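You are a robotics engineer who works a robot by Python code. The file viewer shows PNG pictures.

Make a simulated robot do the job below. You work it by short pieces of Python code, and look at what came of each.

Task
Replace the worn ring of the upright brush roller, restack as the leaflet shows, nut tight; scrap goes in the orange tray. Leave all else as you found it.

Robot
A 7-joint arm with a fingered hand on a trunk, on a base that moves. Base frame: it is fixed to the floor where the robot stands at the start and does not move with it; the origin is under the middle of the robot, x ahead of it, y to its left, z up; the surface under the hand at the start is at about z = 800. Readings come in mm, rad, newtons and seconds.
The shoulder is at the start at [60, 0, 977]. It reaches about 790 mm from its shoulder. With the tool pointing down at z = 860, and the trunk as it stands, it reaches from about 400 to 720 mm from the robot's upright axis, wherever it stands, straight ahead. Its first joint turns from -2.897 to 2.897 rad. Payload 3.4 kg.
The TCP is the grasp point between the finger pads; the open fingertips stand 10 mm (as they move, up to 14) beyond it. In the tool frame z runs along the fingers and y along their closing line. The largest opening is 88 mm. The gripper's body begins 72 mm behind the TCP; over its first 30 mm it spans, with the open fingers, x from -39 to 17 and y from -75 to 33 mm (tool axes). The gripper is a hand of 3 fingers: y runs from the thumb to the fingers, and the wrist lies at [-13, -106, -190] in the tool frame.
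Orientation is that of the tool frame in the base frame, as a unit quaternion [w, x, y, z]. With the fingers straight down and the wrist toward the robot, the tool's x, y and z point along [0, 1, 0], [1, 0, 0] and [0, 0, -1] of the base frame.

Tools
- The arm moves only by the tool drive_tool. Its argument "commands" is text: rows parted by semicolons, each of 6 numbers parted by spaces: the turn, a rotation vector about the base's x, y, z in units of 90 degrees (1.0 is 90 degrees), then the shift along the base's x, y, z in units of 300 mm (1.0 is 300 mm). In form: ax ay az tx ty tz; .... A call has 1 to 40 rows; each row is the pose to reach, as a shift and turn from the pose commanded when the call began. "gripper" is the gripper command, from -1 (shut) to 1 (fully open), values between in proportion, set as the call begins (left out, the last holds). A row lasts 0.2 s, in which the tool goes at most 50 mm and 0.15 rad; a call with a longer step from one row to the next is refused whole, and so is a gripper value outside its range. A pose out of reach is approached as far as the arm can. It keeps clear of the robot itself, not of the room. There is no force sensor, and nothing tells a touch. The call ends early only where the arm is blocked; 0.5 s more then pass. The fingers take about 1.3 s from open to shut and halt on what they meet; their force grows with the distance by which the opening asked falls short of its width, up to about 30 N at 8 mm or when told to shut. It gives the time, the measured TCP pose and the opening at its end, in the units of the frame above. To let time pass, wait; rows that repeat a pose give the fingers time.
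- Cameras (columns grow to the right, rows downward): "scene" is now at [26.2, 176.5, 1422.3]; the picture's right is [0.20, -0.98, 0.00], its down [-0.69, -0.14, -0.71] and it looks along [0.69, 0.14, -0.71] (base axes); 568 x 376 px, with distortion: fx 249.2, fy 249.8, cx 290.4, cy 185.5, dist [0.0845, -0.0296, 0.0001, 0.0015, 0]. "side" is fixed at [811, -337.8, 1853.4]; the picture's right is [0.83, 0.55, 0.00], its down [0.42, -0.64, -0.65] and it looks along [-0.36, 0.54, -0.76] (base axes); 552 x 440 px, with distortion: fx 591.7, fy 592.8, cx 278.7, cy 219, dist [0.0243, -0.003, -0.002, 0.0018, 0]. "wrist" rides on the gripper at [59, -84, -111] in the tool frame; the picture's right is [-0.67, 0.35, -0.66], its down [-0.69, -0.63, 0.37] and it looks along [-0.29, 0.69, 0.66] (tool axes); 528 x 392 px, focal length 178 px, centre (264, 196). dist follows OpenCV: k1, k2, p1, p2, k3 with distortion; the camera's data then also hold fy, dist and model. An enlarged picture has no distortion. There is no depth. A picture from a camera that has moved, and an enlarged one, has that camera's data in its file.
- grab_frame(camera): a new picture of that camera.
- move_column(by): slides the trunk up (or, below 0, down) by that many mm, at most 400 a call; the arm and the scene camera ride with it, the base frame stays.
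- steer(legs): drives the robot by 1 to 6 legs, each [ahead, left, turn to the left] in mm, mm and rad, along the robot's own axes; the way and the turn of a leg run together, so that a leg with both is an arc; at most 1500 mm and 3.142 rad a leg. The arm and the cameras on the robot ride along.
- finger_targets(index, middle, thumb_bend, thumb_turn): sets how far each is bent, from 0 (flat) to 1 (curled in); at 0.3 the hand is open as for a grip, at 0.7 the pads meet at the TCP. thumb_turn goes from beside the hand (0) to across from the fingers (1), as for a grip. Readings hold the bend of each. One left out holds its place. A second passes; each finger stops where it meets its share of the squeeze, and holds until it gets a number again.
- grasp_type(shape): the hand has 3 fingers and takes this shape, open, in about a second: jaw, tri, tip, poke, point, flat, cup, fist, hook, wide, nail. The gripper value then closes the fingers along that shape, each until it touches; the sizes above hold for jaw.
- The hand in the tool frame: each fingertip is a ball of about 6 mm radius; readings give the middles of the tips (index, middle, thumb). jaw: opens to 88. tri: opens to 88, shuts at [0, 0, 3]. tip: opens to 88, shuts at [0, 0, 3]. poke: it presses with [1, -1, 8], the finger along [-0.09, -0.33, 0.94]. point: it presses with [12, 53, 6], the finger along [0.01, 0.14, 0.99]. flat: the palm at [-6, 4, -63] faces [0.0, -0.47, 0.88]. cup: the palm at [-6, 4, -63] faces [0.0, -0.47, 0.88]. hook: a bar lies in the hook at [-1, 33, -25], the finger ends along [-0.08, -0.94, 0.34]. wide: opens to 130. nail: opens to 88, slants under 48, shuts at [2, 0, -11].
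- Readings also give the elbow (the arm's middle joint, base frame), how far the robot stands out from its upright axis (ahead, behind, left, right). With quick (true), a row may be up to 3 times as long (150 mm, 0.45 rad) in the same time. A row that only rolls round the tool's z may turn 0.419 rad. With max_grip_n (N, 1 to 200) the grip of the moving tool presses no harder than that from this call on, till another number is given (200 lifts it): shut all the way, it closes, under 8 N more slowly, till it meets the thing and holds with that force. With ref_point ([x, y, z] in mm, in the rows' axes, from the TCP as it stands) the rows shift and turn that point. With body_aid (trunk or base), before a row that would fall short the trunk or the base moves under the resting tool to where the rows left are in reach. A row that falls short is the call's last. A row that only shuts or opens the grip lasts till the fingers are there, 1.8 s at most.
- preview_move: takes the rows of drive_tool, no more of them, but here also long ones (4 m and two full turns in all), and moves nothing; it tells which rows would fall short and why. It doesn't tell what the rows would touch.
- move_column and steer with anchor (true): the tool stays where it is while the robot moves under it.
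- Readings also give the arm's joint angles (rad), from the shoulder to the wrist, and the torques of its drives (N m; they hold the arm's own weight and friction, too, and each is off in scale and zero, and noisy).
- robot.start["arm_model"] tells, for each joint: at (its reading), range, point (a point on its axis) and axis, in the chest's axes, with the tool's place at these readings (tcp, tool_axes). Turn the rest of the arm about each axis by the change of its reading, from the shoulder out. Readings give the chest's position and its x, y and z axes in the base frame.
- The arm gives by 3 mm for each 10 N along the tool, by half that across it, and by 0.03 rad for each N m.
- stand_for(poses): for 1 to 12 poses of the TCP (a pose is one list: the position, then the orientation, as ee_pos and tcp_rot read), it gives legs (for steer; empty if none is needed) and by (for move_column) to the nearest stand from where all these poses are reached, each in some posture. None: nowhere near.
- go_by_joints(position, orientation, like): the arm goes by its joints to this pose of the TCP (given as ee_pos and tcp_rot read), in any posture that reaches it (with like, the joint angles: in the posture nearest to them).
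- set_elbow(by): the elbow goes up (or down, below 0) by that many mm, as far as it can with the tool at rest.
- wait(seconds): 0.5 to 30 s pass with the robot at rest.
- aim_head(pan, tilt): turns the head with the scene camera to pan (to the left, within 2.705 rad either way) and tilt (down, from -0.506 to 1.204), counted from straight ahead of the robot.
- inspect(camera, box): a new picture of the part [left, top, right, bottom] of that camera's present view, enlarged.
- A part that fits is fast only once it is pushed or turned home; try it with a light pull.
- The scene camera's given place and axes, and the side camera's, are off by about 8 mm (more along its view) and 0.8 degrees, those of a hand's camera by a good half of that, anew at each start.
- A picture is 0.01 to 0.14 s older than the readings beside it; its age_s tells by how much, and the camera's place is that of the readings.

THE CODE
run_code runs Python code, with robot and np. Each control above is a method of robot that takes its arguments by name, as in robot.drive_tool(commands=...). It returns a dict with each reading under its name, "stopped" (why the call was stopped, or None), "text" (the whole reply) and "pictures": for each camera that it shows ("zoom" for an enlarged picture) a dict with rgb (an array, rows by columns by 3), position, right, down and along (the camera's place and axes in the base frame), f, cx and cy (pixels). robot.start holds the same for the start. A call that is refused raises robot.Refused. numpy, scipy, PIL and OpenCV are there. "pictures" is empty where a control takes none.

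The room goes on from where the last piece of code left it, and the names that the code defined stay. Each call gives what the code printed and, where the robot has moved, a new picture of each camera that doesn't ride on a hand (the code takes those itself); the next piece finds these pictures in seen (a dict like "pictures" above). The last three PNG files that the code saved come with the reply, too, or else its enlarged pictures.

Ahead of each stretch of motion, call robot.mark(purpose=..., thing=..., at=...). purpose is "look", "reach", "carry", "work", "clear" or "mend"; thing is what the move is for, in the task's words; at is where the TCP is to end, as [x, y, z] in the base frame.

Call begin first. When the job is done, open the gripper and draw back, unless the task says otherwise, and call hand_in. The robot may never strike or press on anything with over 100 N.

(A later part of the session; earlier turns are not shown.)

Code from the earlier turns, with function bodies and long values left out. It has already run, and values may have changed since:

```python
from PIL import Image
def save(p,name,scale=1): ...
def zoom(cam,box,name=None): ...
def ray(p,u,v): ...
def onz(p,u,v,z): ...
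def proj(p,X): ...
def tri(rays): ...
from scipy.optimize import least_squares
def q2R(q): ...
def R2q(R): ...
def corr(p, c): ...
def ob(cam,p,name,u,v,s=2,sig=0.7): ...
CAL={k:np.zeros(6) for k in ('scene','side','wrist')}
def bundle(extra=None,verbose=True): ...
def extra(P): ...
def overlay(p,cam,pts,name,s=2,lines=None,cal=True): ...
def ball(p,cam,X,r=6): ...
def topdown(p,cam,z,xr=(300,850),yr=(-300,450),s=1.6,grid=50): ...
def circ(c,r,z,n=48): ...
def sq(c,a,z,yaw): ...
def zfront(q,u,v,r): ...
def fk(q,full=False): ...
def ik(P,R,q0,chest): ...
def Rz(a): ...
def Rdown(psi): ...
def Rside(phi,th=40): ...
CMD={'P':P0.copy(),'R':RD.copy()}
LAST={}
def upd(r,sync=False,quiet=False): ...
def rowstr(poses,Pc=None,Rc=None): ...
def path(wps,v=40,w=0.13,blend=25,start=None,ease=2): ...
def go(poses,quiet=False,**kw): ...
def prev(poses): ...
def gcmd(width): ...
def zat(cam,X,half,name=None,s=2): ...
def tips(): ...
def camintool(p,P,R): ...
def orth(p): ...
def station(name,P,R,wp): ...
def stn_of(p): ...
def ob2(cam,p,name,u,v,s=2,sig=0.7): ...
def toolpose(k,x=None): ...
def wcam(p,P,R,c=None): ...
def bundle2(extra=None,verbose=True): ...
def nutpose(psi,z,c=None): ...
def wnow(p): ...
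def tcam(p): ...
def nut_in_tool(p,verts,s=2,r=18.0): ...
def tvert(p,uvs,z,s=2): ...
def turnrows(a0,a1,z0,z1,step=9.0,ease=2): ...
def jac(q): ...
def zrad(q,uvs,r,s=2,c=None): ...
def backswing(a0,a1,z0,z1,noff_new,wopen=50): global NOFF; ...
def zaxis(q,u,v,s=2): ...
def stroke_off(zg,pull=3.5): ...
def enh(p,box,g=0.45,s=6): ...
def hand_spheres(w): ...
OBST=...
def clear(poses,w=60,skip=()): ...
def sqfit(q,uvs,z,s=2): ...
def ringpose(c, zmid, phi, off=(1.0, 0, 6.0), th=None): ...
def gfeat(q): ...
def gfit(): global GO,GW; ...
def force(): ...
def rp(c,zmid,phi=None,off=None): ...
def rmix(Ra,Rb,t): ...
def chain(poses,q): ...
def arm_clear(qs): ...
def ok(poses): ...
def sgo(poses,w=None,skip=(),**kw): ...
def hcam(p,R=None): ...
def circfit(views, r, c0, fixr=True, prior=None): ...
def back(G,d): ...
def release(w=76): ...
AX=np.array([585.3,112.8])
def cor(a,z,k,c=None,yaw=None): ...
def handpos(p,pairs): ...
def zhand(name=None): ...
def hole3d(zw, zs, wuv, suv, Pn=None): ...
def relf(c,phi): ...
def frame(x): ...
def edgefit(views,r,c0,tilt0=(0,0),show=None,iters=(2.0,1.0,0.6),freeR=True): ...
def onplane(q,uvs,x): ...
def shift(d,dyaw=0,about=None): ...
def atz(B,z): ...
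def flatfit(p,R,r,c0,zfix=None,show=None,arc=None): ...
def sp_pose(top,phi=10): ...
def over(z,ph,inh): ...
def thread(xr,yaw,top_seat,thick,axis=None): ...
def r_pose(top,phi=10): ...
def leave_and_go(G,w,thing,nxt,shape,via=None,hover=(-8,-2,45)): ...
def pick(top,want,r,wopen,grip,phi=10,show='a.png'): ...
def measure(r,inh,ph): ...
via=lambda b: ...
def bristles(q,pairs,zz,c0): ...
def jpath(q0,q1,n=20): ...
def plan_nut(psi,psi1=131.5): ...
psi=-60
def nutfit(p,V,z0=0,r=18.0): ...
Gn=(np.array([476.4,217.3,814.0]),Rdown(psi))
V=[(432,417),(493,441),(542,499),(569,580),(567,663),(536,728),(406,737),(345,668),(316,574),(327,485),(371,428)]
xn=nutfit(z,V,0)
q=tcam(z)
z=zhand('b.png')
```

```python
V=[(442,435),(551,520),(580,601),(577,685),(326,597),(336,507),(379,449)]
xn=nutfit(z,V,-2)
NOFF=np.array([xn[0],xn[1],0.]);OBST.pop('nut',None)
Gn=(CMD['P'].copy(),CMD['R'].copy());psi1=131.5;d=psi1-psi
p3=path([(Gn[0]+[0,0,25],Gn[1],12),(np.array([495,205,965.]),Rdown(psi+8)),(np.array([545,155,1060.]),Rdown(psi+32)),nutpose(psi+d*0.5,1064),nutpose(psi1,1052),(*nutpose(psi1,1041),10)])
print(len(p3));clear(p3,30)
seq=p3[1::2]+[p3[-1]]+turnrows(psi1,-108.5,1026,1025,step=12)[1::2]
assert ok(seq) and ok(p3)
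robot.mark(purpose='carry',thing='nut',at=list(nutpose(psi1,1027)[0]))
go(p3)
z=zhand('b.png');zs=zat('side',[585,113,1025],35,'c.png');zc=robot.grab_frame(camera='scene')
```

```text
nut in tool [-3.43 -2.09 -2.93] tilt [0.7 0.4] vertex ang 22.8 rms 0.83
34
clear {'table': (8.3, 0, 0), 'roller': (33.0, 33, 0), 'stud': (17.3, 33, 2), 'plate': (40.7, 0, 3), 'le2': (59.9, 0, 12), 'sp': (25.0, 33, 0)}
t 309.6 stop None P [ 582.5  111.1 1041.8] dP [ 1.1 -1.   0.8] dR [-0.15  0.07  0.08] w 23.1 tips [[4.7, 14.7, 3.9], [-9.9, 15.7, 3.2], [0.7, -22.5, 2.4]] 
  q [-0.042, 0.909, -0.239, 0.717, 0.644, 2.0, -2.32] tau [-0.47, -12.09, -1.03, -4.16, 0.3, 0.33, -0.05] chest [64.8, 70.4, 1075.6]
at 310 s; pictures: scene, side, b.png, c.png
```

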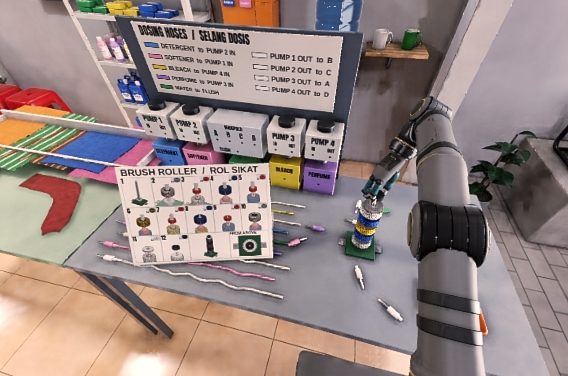

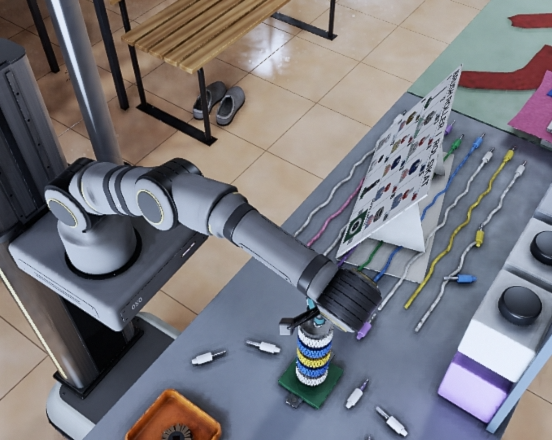

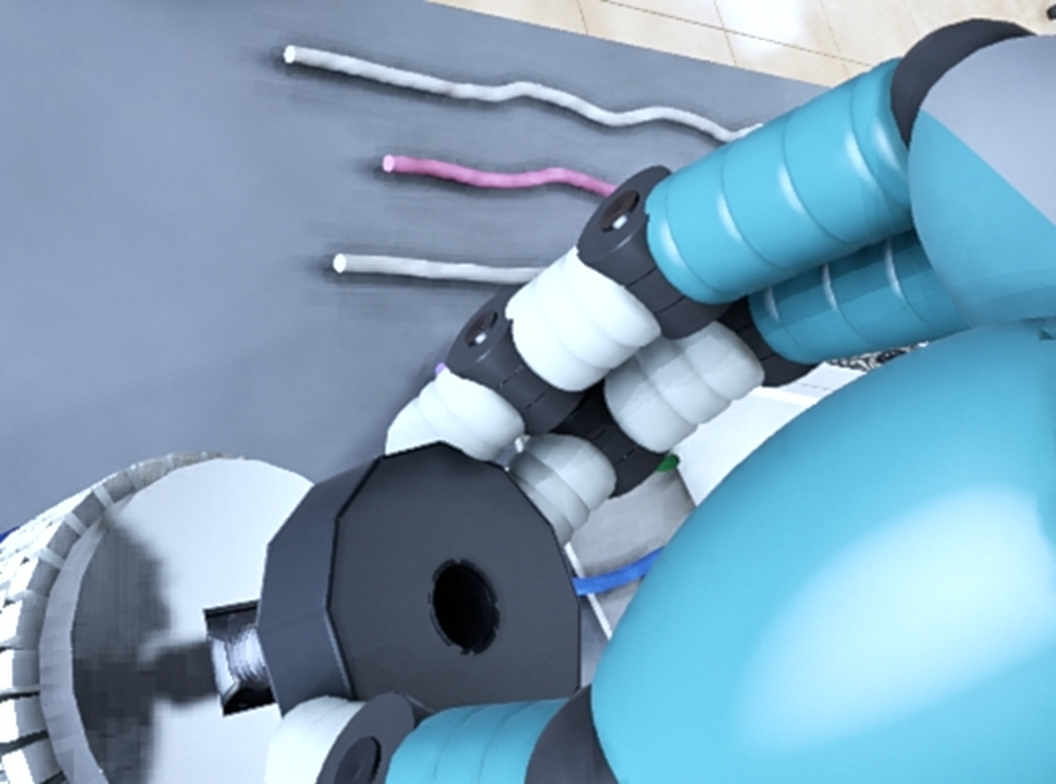

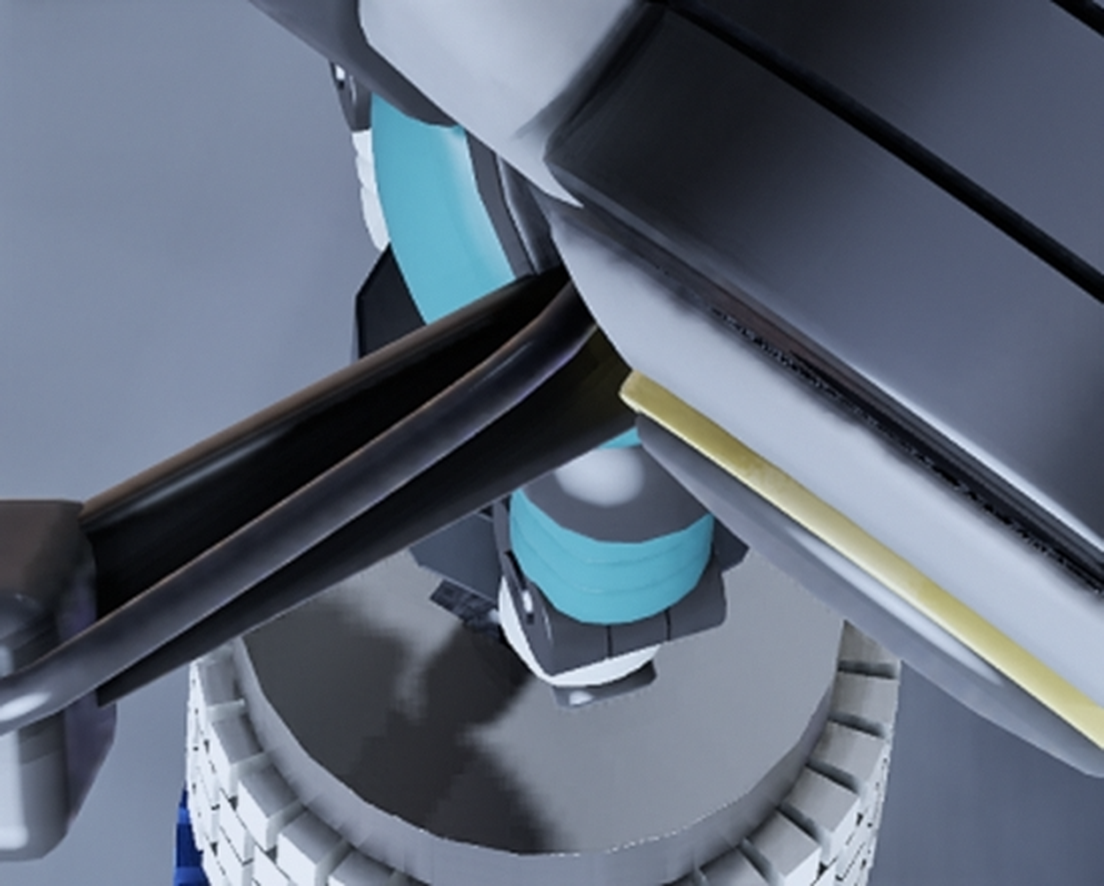

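```python
V=[(443,442),(507,469),(552,527),(581,609),(579,690),(328,603),(337,515),(379,457)]
xn=nutfit(z,V,-2)
z3=zoom('wrist',[195,205,295,279]);save(z3,'b.png',2)
Pn=np.array(LAST['ee_pos'])*0.4+0.6*(CMD['P']+[0.3,0.3,0.3]);Rn=q2R(LAST['tcp_rot'])*0.5+0.5*CMD['R'];U,_,Vt=np.linalg.svd(Rn);Rn=U@Vt
qw=wcam(z3,Pn,Rn)
print('nut top world',Pn+Rn@xn[:3])
xw=edgefit([(qw,z3)],24.82,np.array([585.3,112.6,1005.4]),show='a.png',freeR=False)
print(sqfit(wcam(z,Pn,Rn),[(204,610),(224,715)],1005.4) if False else [onz(wcam(z,Pn,Rn),u/2,v/2,1005.4).round(2) for u,v in [(204,610),(224,715)]])
p=robot.grab_frame(camera='scene')['pictures']['scene'];u,v=proj(corr(p,CAL['scene2']),[585.3,112.8,1025])[0];print(u,v)
zc=zoom('scene',[int(u-30),int(v-20),int(u+30),int(v+20)]);save(zc,'c.png',2)
```

```text
nut in tool [-4.53 -1.82 -1.87] tilt [ 0.5 -0.4] vertex ang 23.2 rms 1.22
nut top world [ 586.58938883  113.52477391 1043.36595398]
centre [ 584.8   112.87 1005.41] lean (deg toward +x,+y) [0.5 0.6] r 24.82 inl 73 86
[array([ 578.21,  107.  , 1005.4 ]), array([ 590.8 ,  106.49, 1005.4 ])]
375.17410396548223 198.97573395924357
at 310 s; pictures: b.png, a.png, c.png
```

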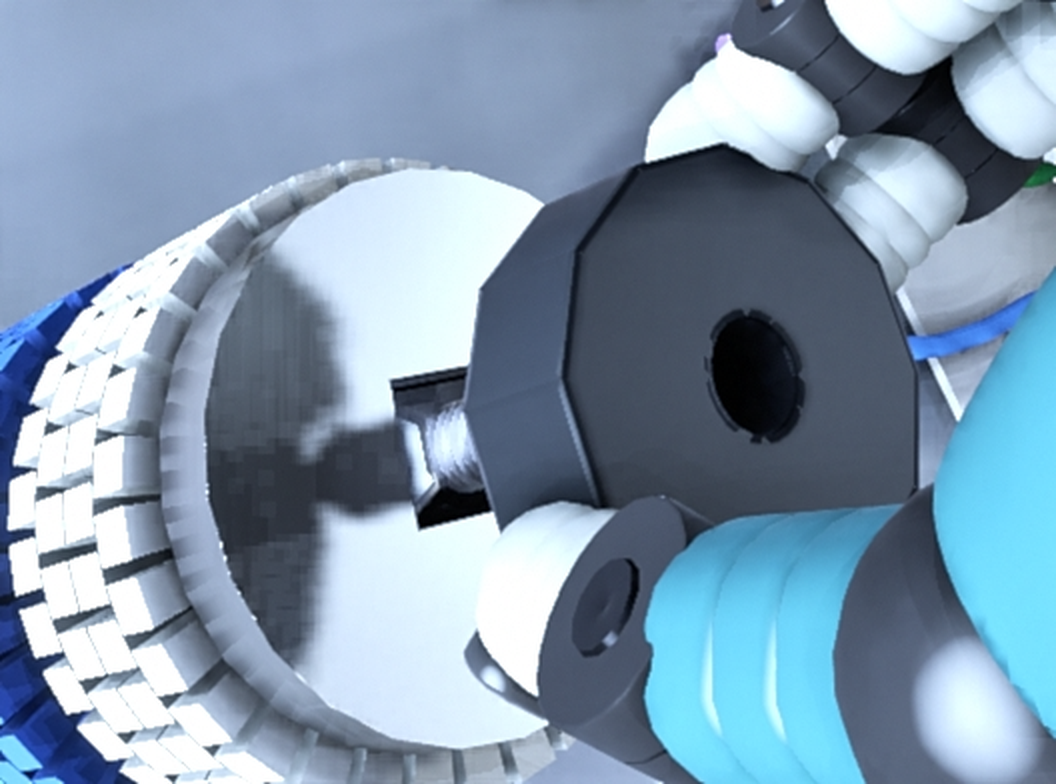

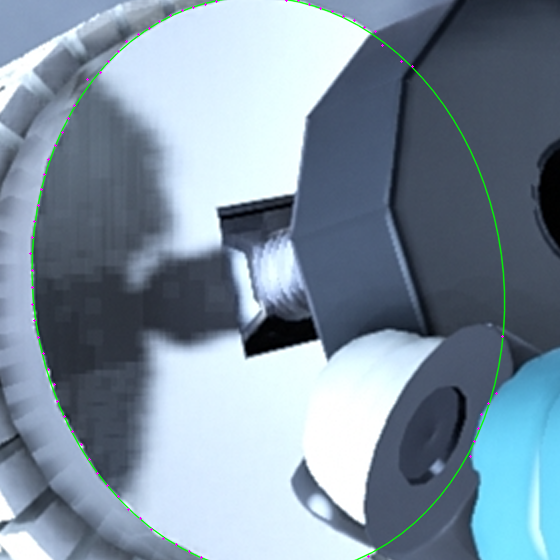

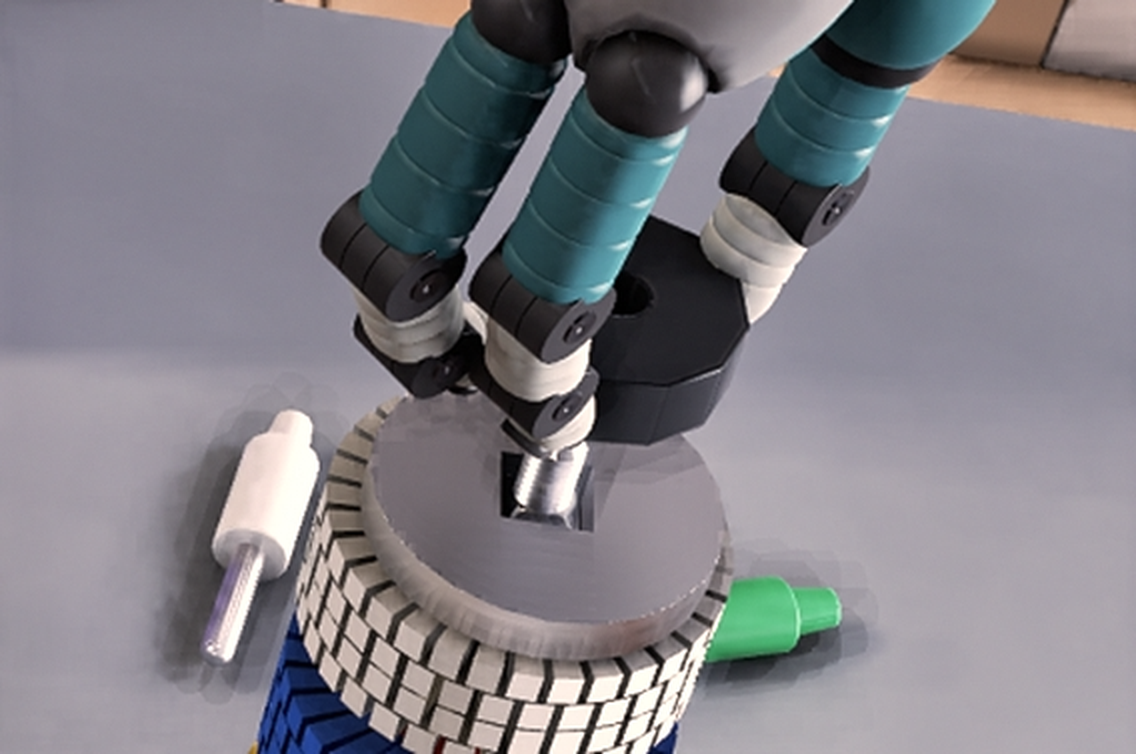

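```python
V3=[(723,143),(810,178),(876,258),(918,374),(917,488),(562,377),(578,252),(638,166)]
xn=nutfit(z3,V3,-2);Nw=Pn+Rn@xn[:3];print('nut (wrist)',Nw.round(2),'minus washer',(Nw[:2]-xw[:2]).round(2))
qc=corr(zc,CAL['scene2'])
xc=edgefit([(qc,zc)],24.82,np.array([585.0,112.5,1005.4]),show='a.png',freeR=False)
# nut vertices in scene
ang0=xn[5];Xv=np.array([Pn+Rn@(xn[:3]+18*np.array([np.cos(ang0+k*np.pi/6),np.sin(ang0+k*np.pi/6),0])) for k in range(12)])
off=np.array([*(xc[:2]-xw[:2]),0]);print('scene-wrist offset',off)
print((proj(qc,Xv+off)*2).round(0).tolist());print((proj(qc,Xv+off-[0,0,12])*2).round(0).tolist())
print(proj(qc,[Nw+off])*2, 'px/mm',proj(qc,[Nw+off+[0,-1,0]])*2-proj(qc,[Nw+off])*2,proj(qc,[Nw+off+[0,0,1]])*2-proj(qc,[Nw+off])*2,proj(qc,[Nw+off+[1,0,0]])*2-proj(qc,[Nw+off])*2)
print('stud',[ (proj(qc,[[xc[0]+.4,xc[1]+.5,h]])*2).round(0).tolist() for h in (1004,1010,1017)])
```

```text
nut in tool [-4.19 -2.2  -2.39] tilt [0.  0.6] vertex ang 21.7 rms 1.35
nut (wrist) [ 586.59  113.01 1043.89] minus washer [1.79 0.15]
centre [ 584.21  112.52 1005.4 ] lean (deg toward +x,+y) [-0.5 -0.4] r 24.82 inl 65 95
scene-wrist offset [-0.59409081 -0.3462323   0.        ]
[[716.0, 371.0], [661.0, 391.0], [591.0, 386.0], [527.0, 357.0], [485.0, 312.0], [477.0, 265.0], [504.0, 226.0], [558.0, 207.0], [625.0, 212.0], [688.0, 239.0], [731.0, 282.0], [742.0, 331.0]]
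[[695.0, 430.0], [640.0, 450.0], [571.0, 445.0], [507.0, 416.0], [466.0, 371.0], [459.0, 324.0], [485.0, 285.0], [539.0, 266.0], [605.0, 271.0], [667.0, 298.0], [710.0, 342.0], [720.0, 390.0]]
[[608.40108838 297.39688945]] px/mm [[7.40275373 0.96049375]] [[ 1.69632911 -4.98908979]] [[-0.37732246 -5.09313981]]
stud [[[541.0, 495.0]], [[551.0, 467.0]], [[562.0, 434.0]]]
at 310 s; pictures: a.png
```

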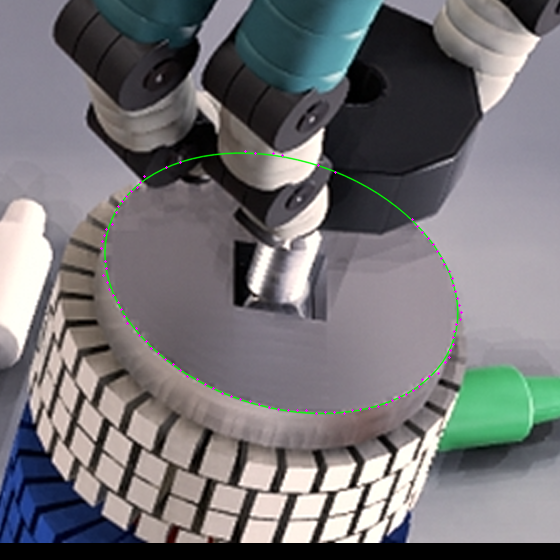

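```python
Pc=CMD['P']+[-1.55,0.9,0]
NOFF=CMD['R'].T@np.array([*(AX-Pc[:2]),0]);print(NOFF)
sgo(path([(*nutpose(psi1,1035),5),(*nutpose(psi1,1026),3)]));print(force())
z3=zoom('wrist',[195,205,295,279]);save(z3,'b.png',2)
zc=zoom('scene',[int(u-30),int(v-20),int(u+30),int(v+20)]);save(zc,'c.png',2)
```

```text
[-3.9908756  -3.78925309  0.        ]
t 311.3 stop None P [ 581.9  112.5 1026.4] dP [ 2.1 -0.5  0.4] dR [-0.15  0.07 -0.03] w 23.0 tips [[5.9, 15.3, 3.0], [-9.9, 15.7, 3.2], [0.7, -22.5, 2.4]] 
  q [-0.054, 0.887, -0.241, 0.806, 0.628, 1.941, -2.356] tau [-0.01, -11.1, -1.04, -3.83, -0.03, 0.99, 0.04] chest [65.1, 70.1, 1077.0]
(array([3.4, 0.8, 0.1]), array([ 0.34,  0.23, -0.13,  0.72, -0.24,  0.7 ,  0.08]))
at 311 s; pictures: scene, side, b.png, c.png
```

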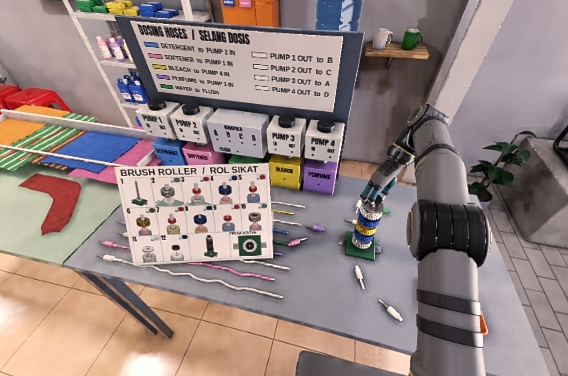

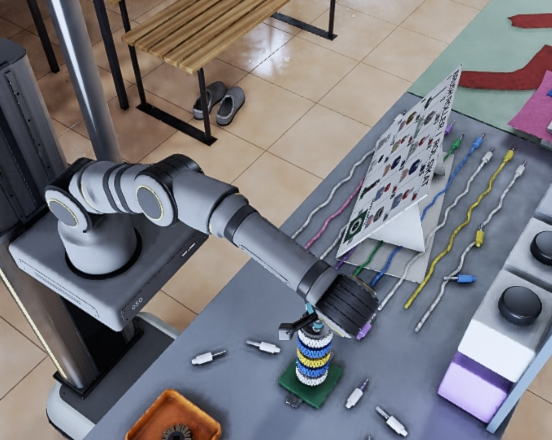

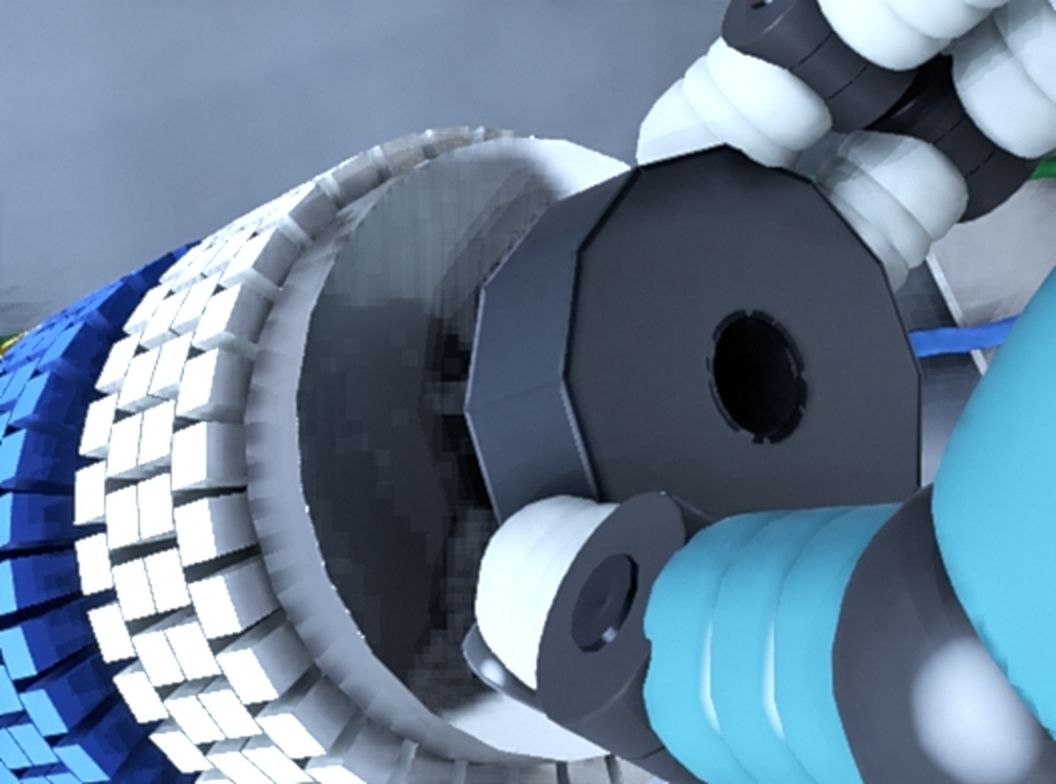

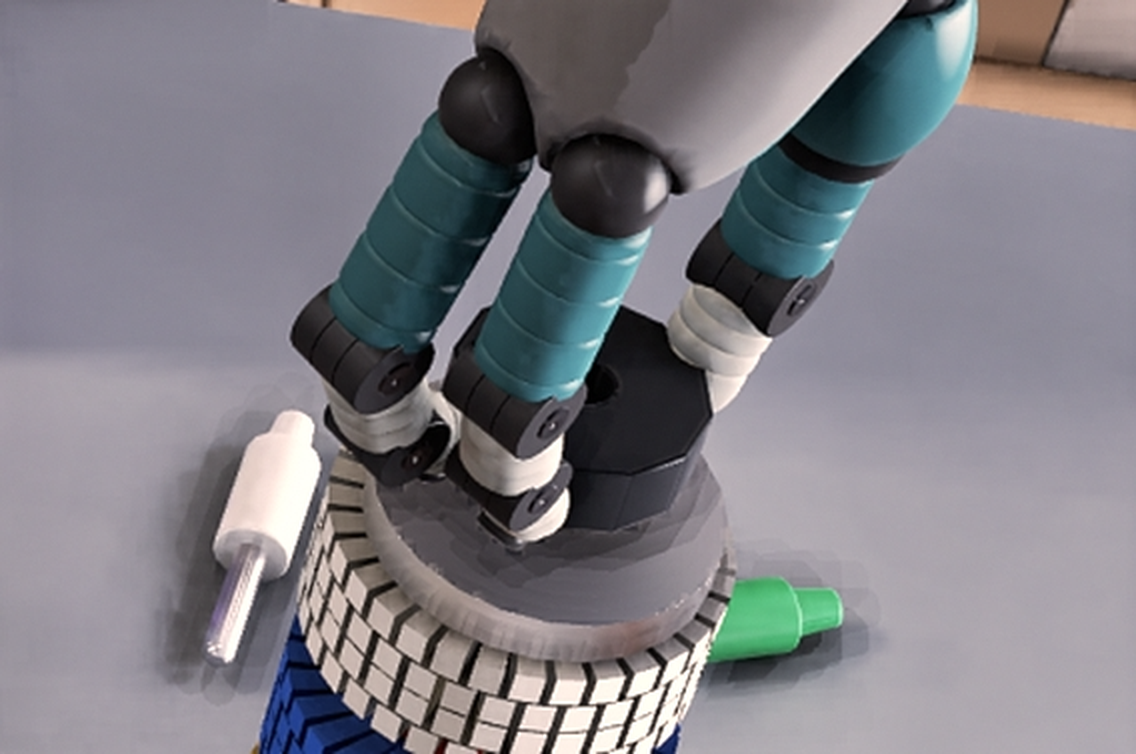

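```python
NOFF=np.array([-3.6,-3.0,0.])
robot.mark(purpose='work',thing='nut',at=list(nutpose(-108.5,1024.4)[0]))
rows=turnrows(131.5,-108.5,1025.6,1024.4,step=11)
sgo(rows);print(force())
z3=zoom('wrist',[195,205,295,279]);save(z3,'b.png',2)
zs=zat('side',[585,113,1020],35,'c.png')
```

```text
t 316.6 stop None P [ 588.1  109.2 1025.8] dP [0.3 0.4 1.4] dR [ 0.02  0.11 -0.03] w 23.3 tips [[5.9, 15.3, 3.0], [-9.7, 16.6, 3.4], [1.2, -22.9, 3.7]] 
  q [-0.841, 0.963, -1.107, 1.103, 0.201, 1.656, 1.799] tau [-0.29, -9.98, -3.52, -2.67, -0.13, 0.47, -0.07] chest [64.6, 70.1, 1077.0]
(array([ 1.6, -0.4,  1.3]), array([ 0.06, -0.21,  0.57,  0.76,  0.33,  0.35, -0.03]))
at 317 s; pictures: scene, side, b.png, c.png
```

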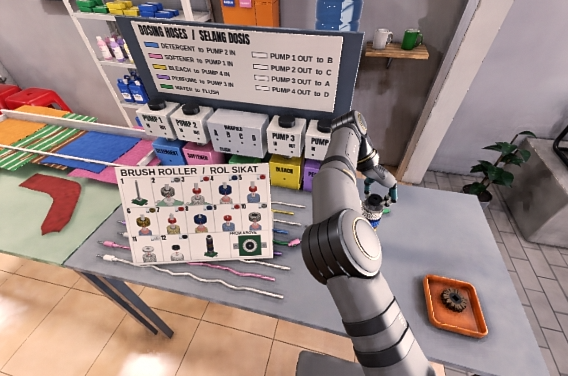

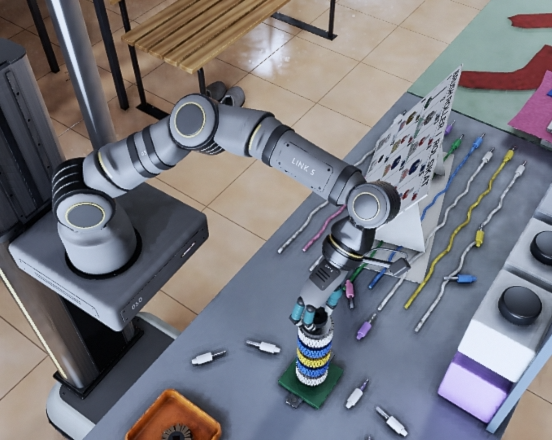

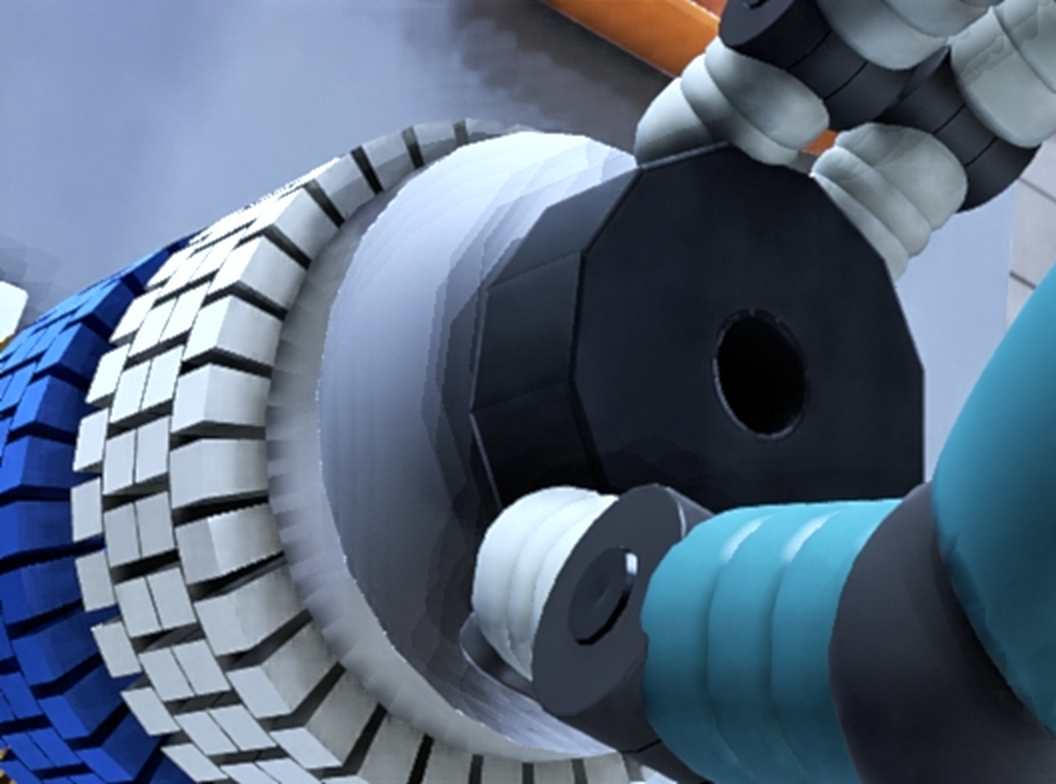

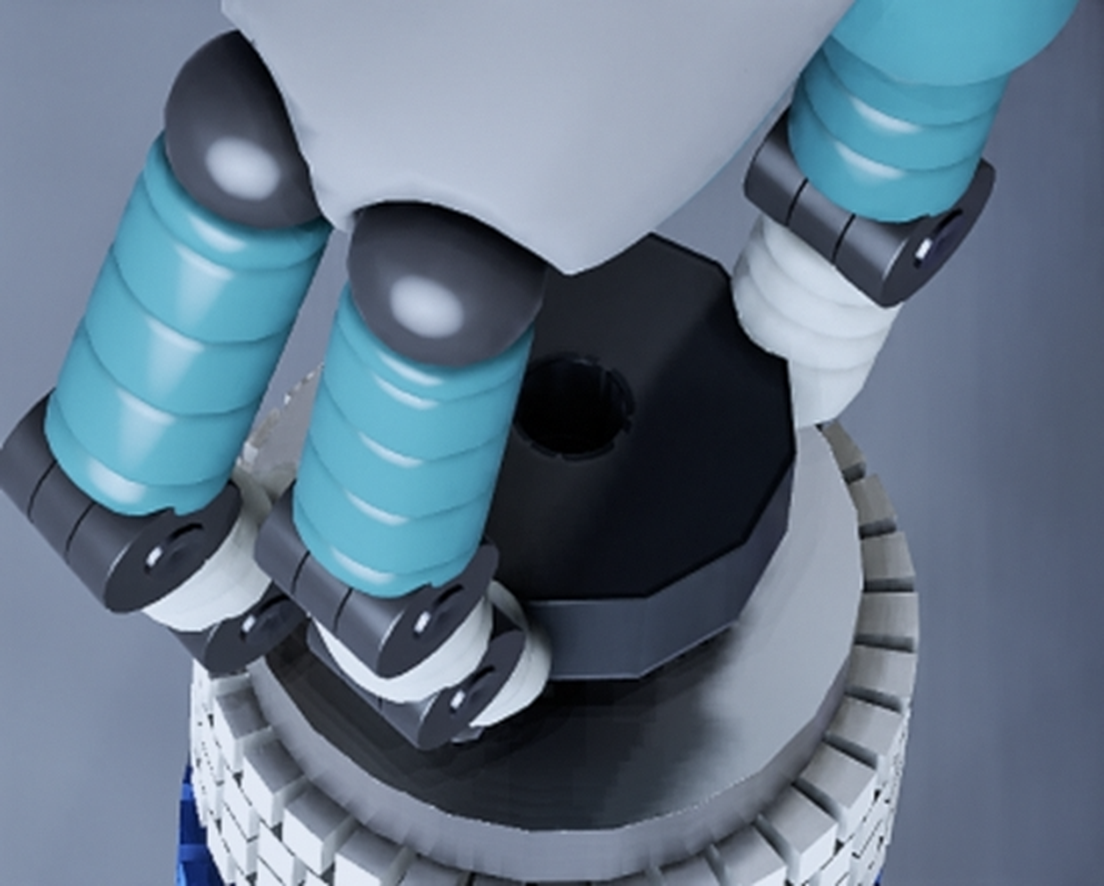

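```python
def nut_side(zs,V,zguess=1027):
    q=corr(zs,CAL['side'])
    def res(x):
        A=np.array([onz(q,u/2,v/2,x[0])[:2] for u,v in V])-[x[2],x[3]];a=np.arctan2(A[:,1],A[:,0]);k=np.round((a-x[1])/(np.pi/6))
        X=np.stack([x[2]+18*np.cos(x[1]+k*np.pi/6),x[3]+18*np.sin(x[1]+k*np.pi/6),x[0]+0*k],1)
        return np.concatenate([(proj(q,X)*2-np.array(V)).ravel(),(x[2:4]-AX)*100])
    s=min([least_squares(res,[zguess,a,*AX]) for a in np.radians([0,10,20])],key=lambda s:s.cost)
    print('nut top z',s.x[0].round(2),'vertex',(np.degrees(s.x[1])%30).round(1),'rms',s.fun[:-2].std().round(1));return s.x
nut_side(zs,[(795,455),(747,541),(648,597),(785,358),(724,265),(651,233)])
print(zaxis(corr(zs,CAL['side']),574,407))
# preview before letting go
test=[nutpose(a,1026) for a in np.linspace(-108.5,131.5,9)[1:]]+[nutpose(a,1025) for a in np.linspace(131.5,-108.5,9)[1:]]
print(ok(test))
```

```text
nut top z 1027.97 vertex 17.4 rms 10.1
(np.float64(1027.61), 0.26)
True
at 317 s; pictures: scene, side
```

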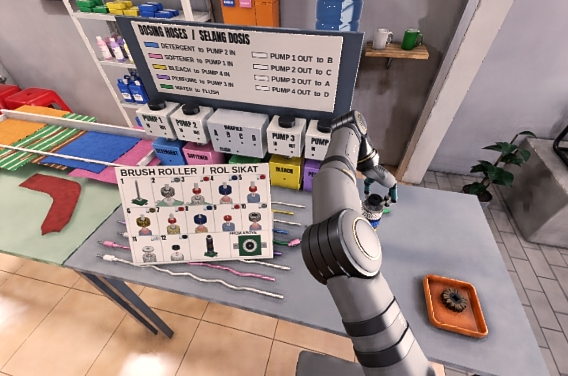

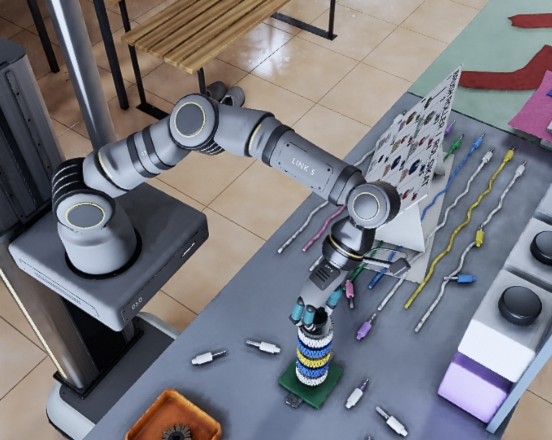

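```python
def cycle(zt,grip=15,noff=(-1.0,-0.5,0),a1=-108.5,step=13,look=True):
    a0=np.degrees(np.arctan2(CMD['R'][1,1],CMD['R'][0,1]));z0=CMD['P'][2]
    rows=backswing(a0,131.5,z0,zt-3.2,np.array(noff,float),wopen=50)
    sgo(rows,quiet=True)
    go([nutpose(131.5,zt-3.2)],gripper=-1,max_grip_n=grip);print('  F',force()[0])
    zA=zoom('wrist',[195,205,295,279]);save(zA,'a.png',2)
    sgo(turnrows(131.5,a1,zt-3.2,zt-3.2-1.25*(131.5-a1)/360-0.1,step=step));print('  F',force())
    zB=zoom('wrist',[195,205,295,279]);save(zB,'b.png',2)
    zs=zat('side',[585,113,1020],35,'c.png')
    return zA,zB,zs
print(np.degrees(np.arctan2(CMD['R'][1,1],CMD['R'][0,1])))
zA,zB,zs=cycle(1027.6)
```

```text
-108.5
t 323.0 stop None P [ 584.1  114.  1023.4] dP [-0.1  1.5 -1. ] dR [ 0.04 -0.11 -0.28] w 27.1 tips [[5.7, 19.2, 4.0], [-9.1, 18.5, 3.2], [-0.2, -22.1, 1.6]] 
  q [0.01, 0.906, -0.098, 0.768, 0.541, 1.927, -2.311] tau [0.49, -11.66, -0.68, -5.06, 0.16, 0.43, 0.0] chest [64.6, 70.0, 1077.0]
  F [ 0.1  1.2 -1.2]
t 327.7 stop None P [ 585.1  112.3 1023.2] dP [-1.   0.3 -0.3] dR [-0.3  -0.42  0.31] w 24.6 tips [[5.7, 18.4, 3.9], [-8.7, 17.9, 4.6], [-1.0, -21.8, 3.1]] 
  q [-0.787, 0.859, -0.902, 1.126, 0.028, 1.63, 1.908] tau [0.5, -9.72, -3.91, -4.52, -0.61, -0.39, 0.13] chest [65.3, 70.9, 1074.8]
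  F (array([-3. ,  1.2,  0.1]), array([ 0.85, -0.01, -0.45, -0.6 , -0.16, -0.54,  0.17]))
at 328 s; pictures: scene, side, a.png, b.png, c.png
```

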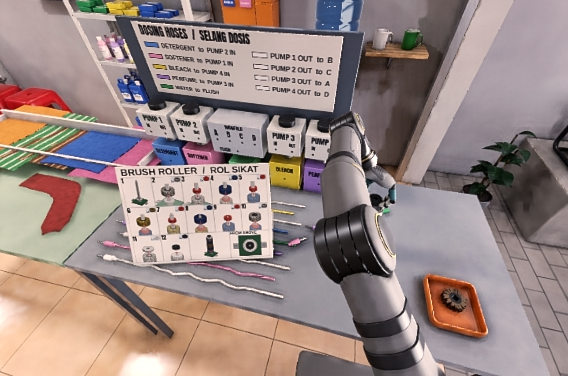

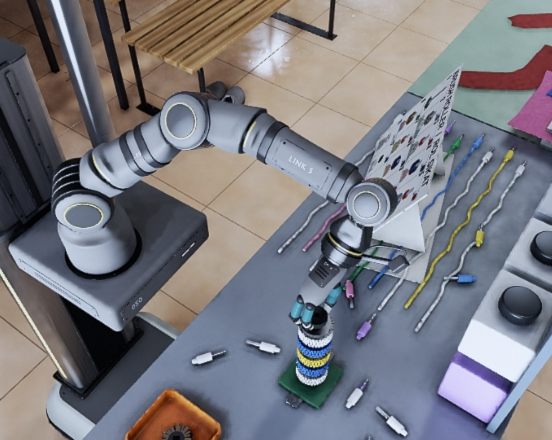

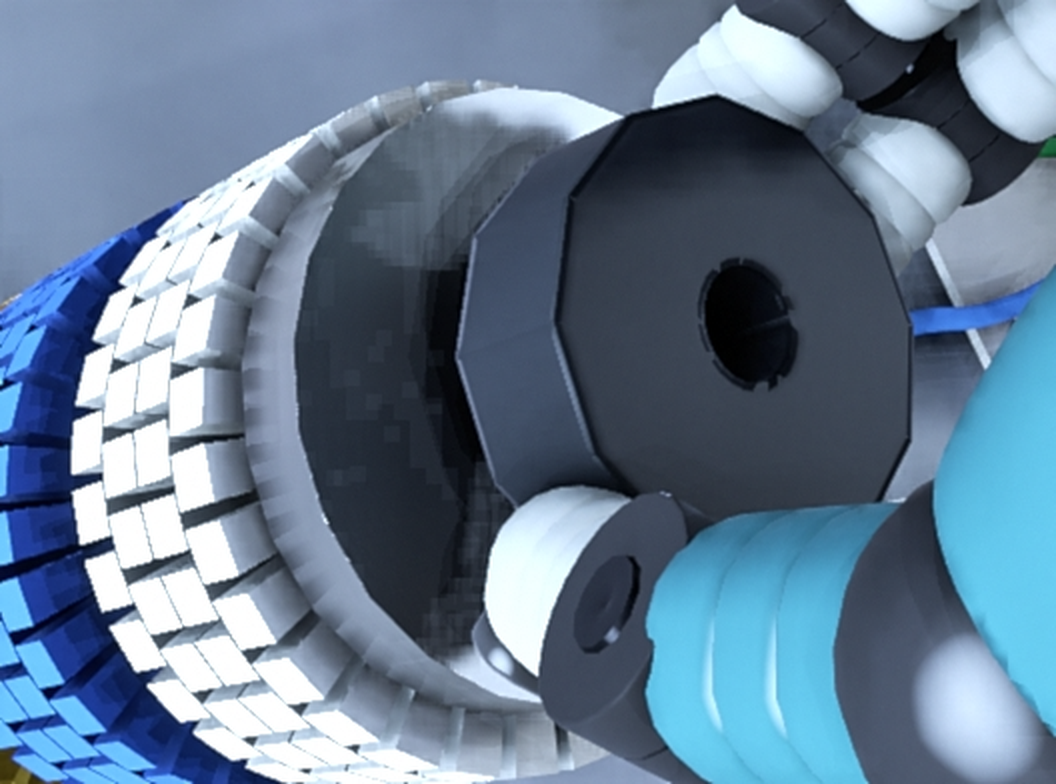

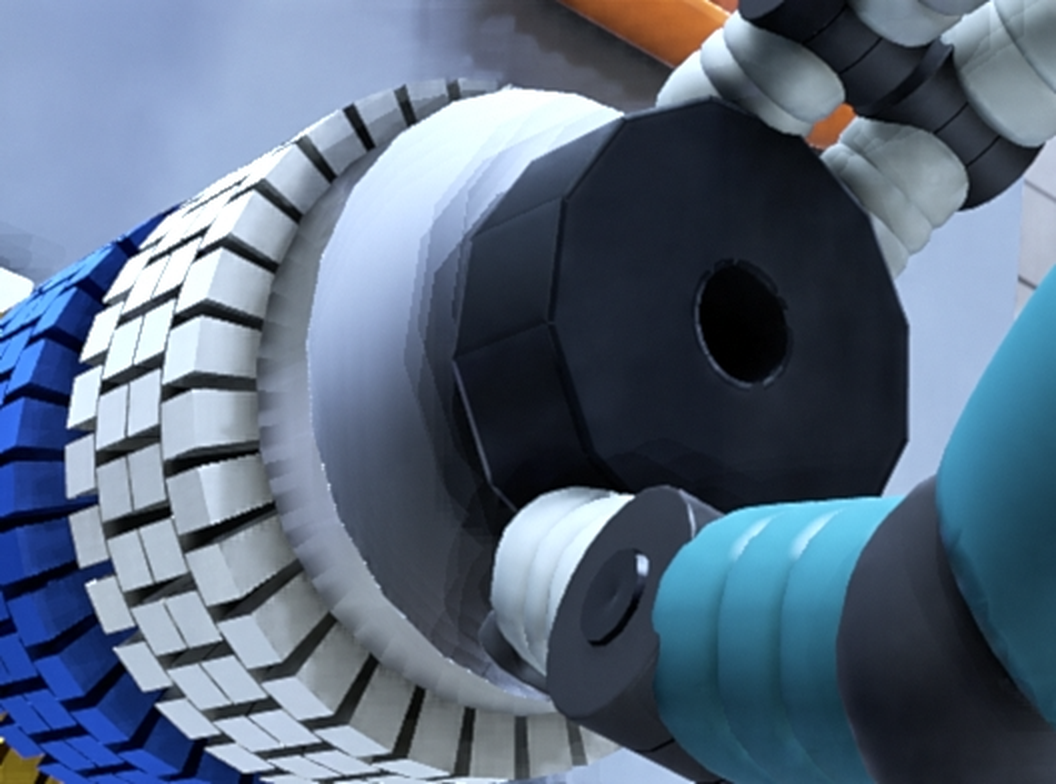

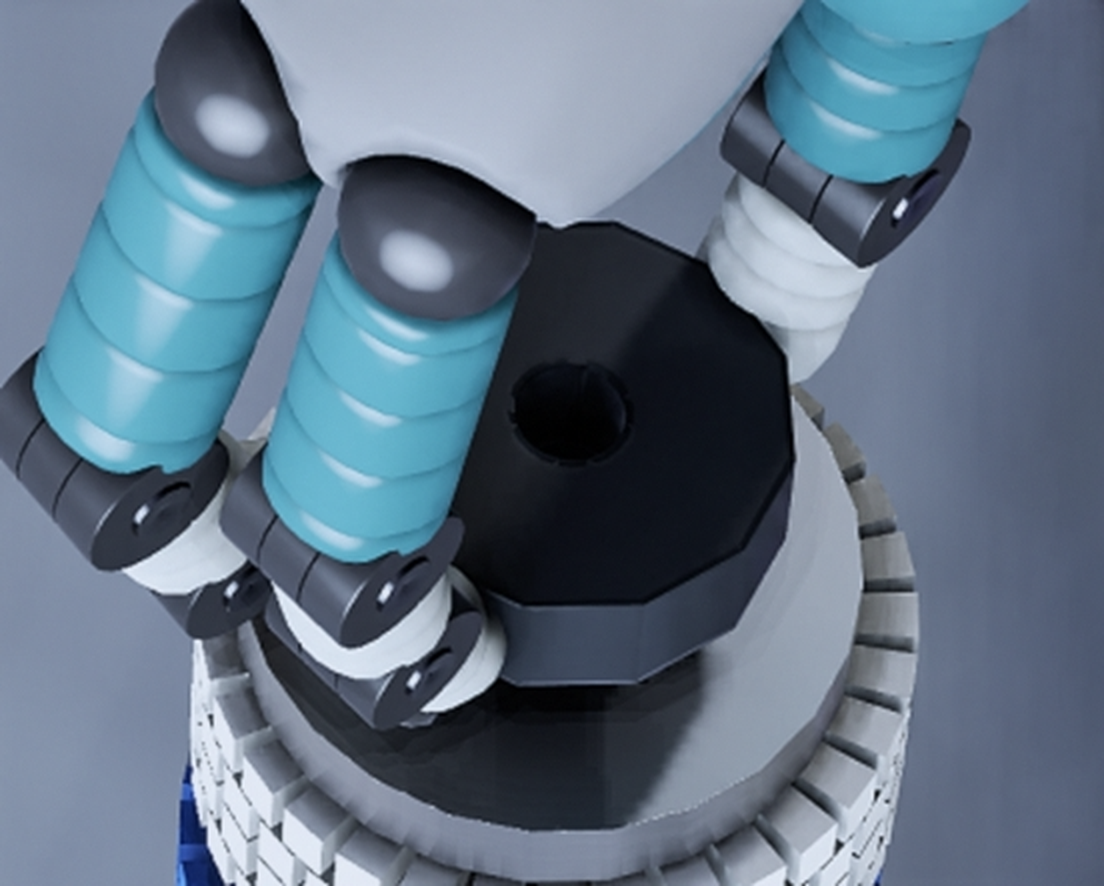

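```python
print(zaxis(corr(zs,CAL['side']),572,413))
ims=[]
for zt in (1026.8,1025.95,1025.1):
    zA,zB,zs=cycle(zt,noff=(-1.2,-0.8,0))
    ims.append(np.asarray(Image.open('c.png'))[150:800,380:900])
    if LAST['stopped'] or abs(force()[1][6])>0.35: break
Image.fromarray(np.hstack(ims)).save('c.png')
```

```text
(np.float64(1026.69), 0.15)
t 334.1 stop None P [ 584.2  113.  1023.1] dP [ 0.3  0.4 -0.5] dR [ 0.15 -0.07  0.08] w 27.4 tips [[5.9, 19.3, 3.1], [-8.8, 19.0, 2.8], [-0.2, -20.4, 1.8]] 
  q [0.093, 0.908, 0.101, 0.768, 0.407, 1.904, -2.264] tau [0.61, -12.29, -0.36, -4.95, 0.02, 0.3, 0.01] chest [64.4, 71.4, 1075.9]
  F [-0.4  1.9 -1.6]
t 338.8 stop None P [ 585.2  111.4 1022.6] dP [-1.  -0.3 -0.1] dR [ 0.28 -0.39 -0.03] w 26.5 tips [[4.9, 19.4, 3.1], [-9.1, 17.6, 3.7], [-1.5, -20.7, 2.0]] 
  q [-0.632, 0.763, -0.585, 1.122, -0.18, 1.641, 2.032] tau [-0.08, -10.93, -2.67, -6.15, -0.56, -0.8, 0.13] chest [63.3, 70.2, 1076.8]
  F (array([-5.1, -0.6, -1.5]), array([ 0.27, -0.98, -0.23, -1.79, -0.13, -1.  ,  0.17]))
t 345.7 stop None P [ 583.   112.5 1022.1] dP [-0.9 -0.1 -0.6] dR [ 0.08 -0.21 -0.03] w 26.7 tips [[5.0, 18.7, 3.5], [-9.4, 18.6, 2.4], [0.2, -20.3, 1.7]] 
  q [0.201, 0.92, 0.354, 0.778, 0.234, 1.876, -2.196] tau [-0.6, -12.07, 1.26, -4.53, 0.54, -0.09, -0.06] chest [65.8, 70.1, 1076.1]
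  F [-1.4 -1.  -0.9]
t 350.4 stop None P [ 587.6  110.6 1021.7] dP [ 1.4 -1.1 -0.1] dR [-0.28 -0.3  -0.39] w 25.2 tips [[5.3, 17.8, 3.1], [-9.6, 18.4, 2.6], [0.5, -21.4, 2.6]] 
  q [-0.457, 0.716, -0.276, 1.114, -0.372, 1.679, 2.14] tau [-0.54, -10.74, -1.5, -4.69, -0.29, 1.0, -0.05] chest [66.6, 70.4, 1076.1]
  F (array([ 3. , -0.3, -2. ]), array([-0.19, -0.55, -0.02, -0.12,  0.12,  0.76, -0.01]))
t 356.7 stop None P [ 583.4  112.9 1020.9] dP [-0.5  0.3 -1. ] dR [-0.11 -0.04 -0.28] w 27.0 tips [[5.7, 18.9, 3.9], [-10.1, 18.4, 3.1], [1.0, -22.1, 2.0]] 
  q [0.283, 0.96, 0.576, 0.771, 0.075, 1.868, -2.122] tau [-0.19, -11.61, 1.5, -4.34, 0.31, 0.33, -0.04] chest [65.3, 70.3, 1076.6]
  F [ 0.2  0.2 -0.8]
t 361.7 stop None P [ 586.7  110.8 1020.4] dP [ 0.5 -0.9 -0.6] dR [-0.23  0.04 -0.14] w 26.2 tips [[5.2, 17.5, 3.3], [-8.1, 17.7, 4.0], [-0.3, -21.2, 2.1]] 
  q [-0.354, 0.707, -0.099, 1.112, -0.466, 1.703, 2.187] tau [-1.7, -9.77, -0.48, -4.12, 0.28, 0.95, -0.12] chest [65.6, 70.4, 1076.7]
  F (array([ 3.7, -1.9,  0.1]), array([-1.35,  0.52,  0.46,  0.49,  0.67,  0.69, -0.08]))
at 362 s; pictures: scene, side, a.png, b.png, c.png
```

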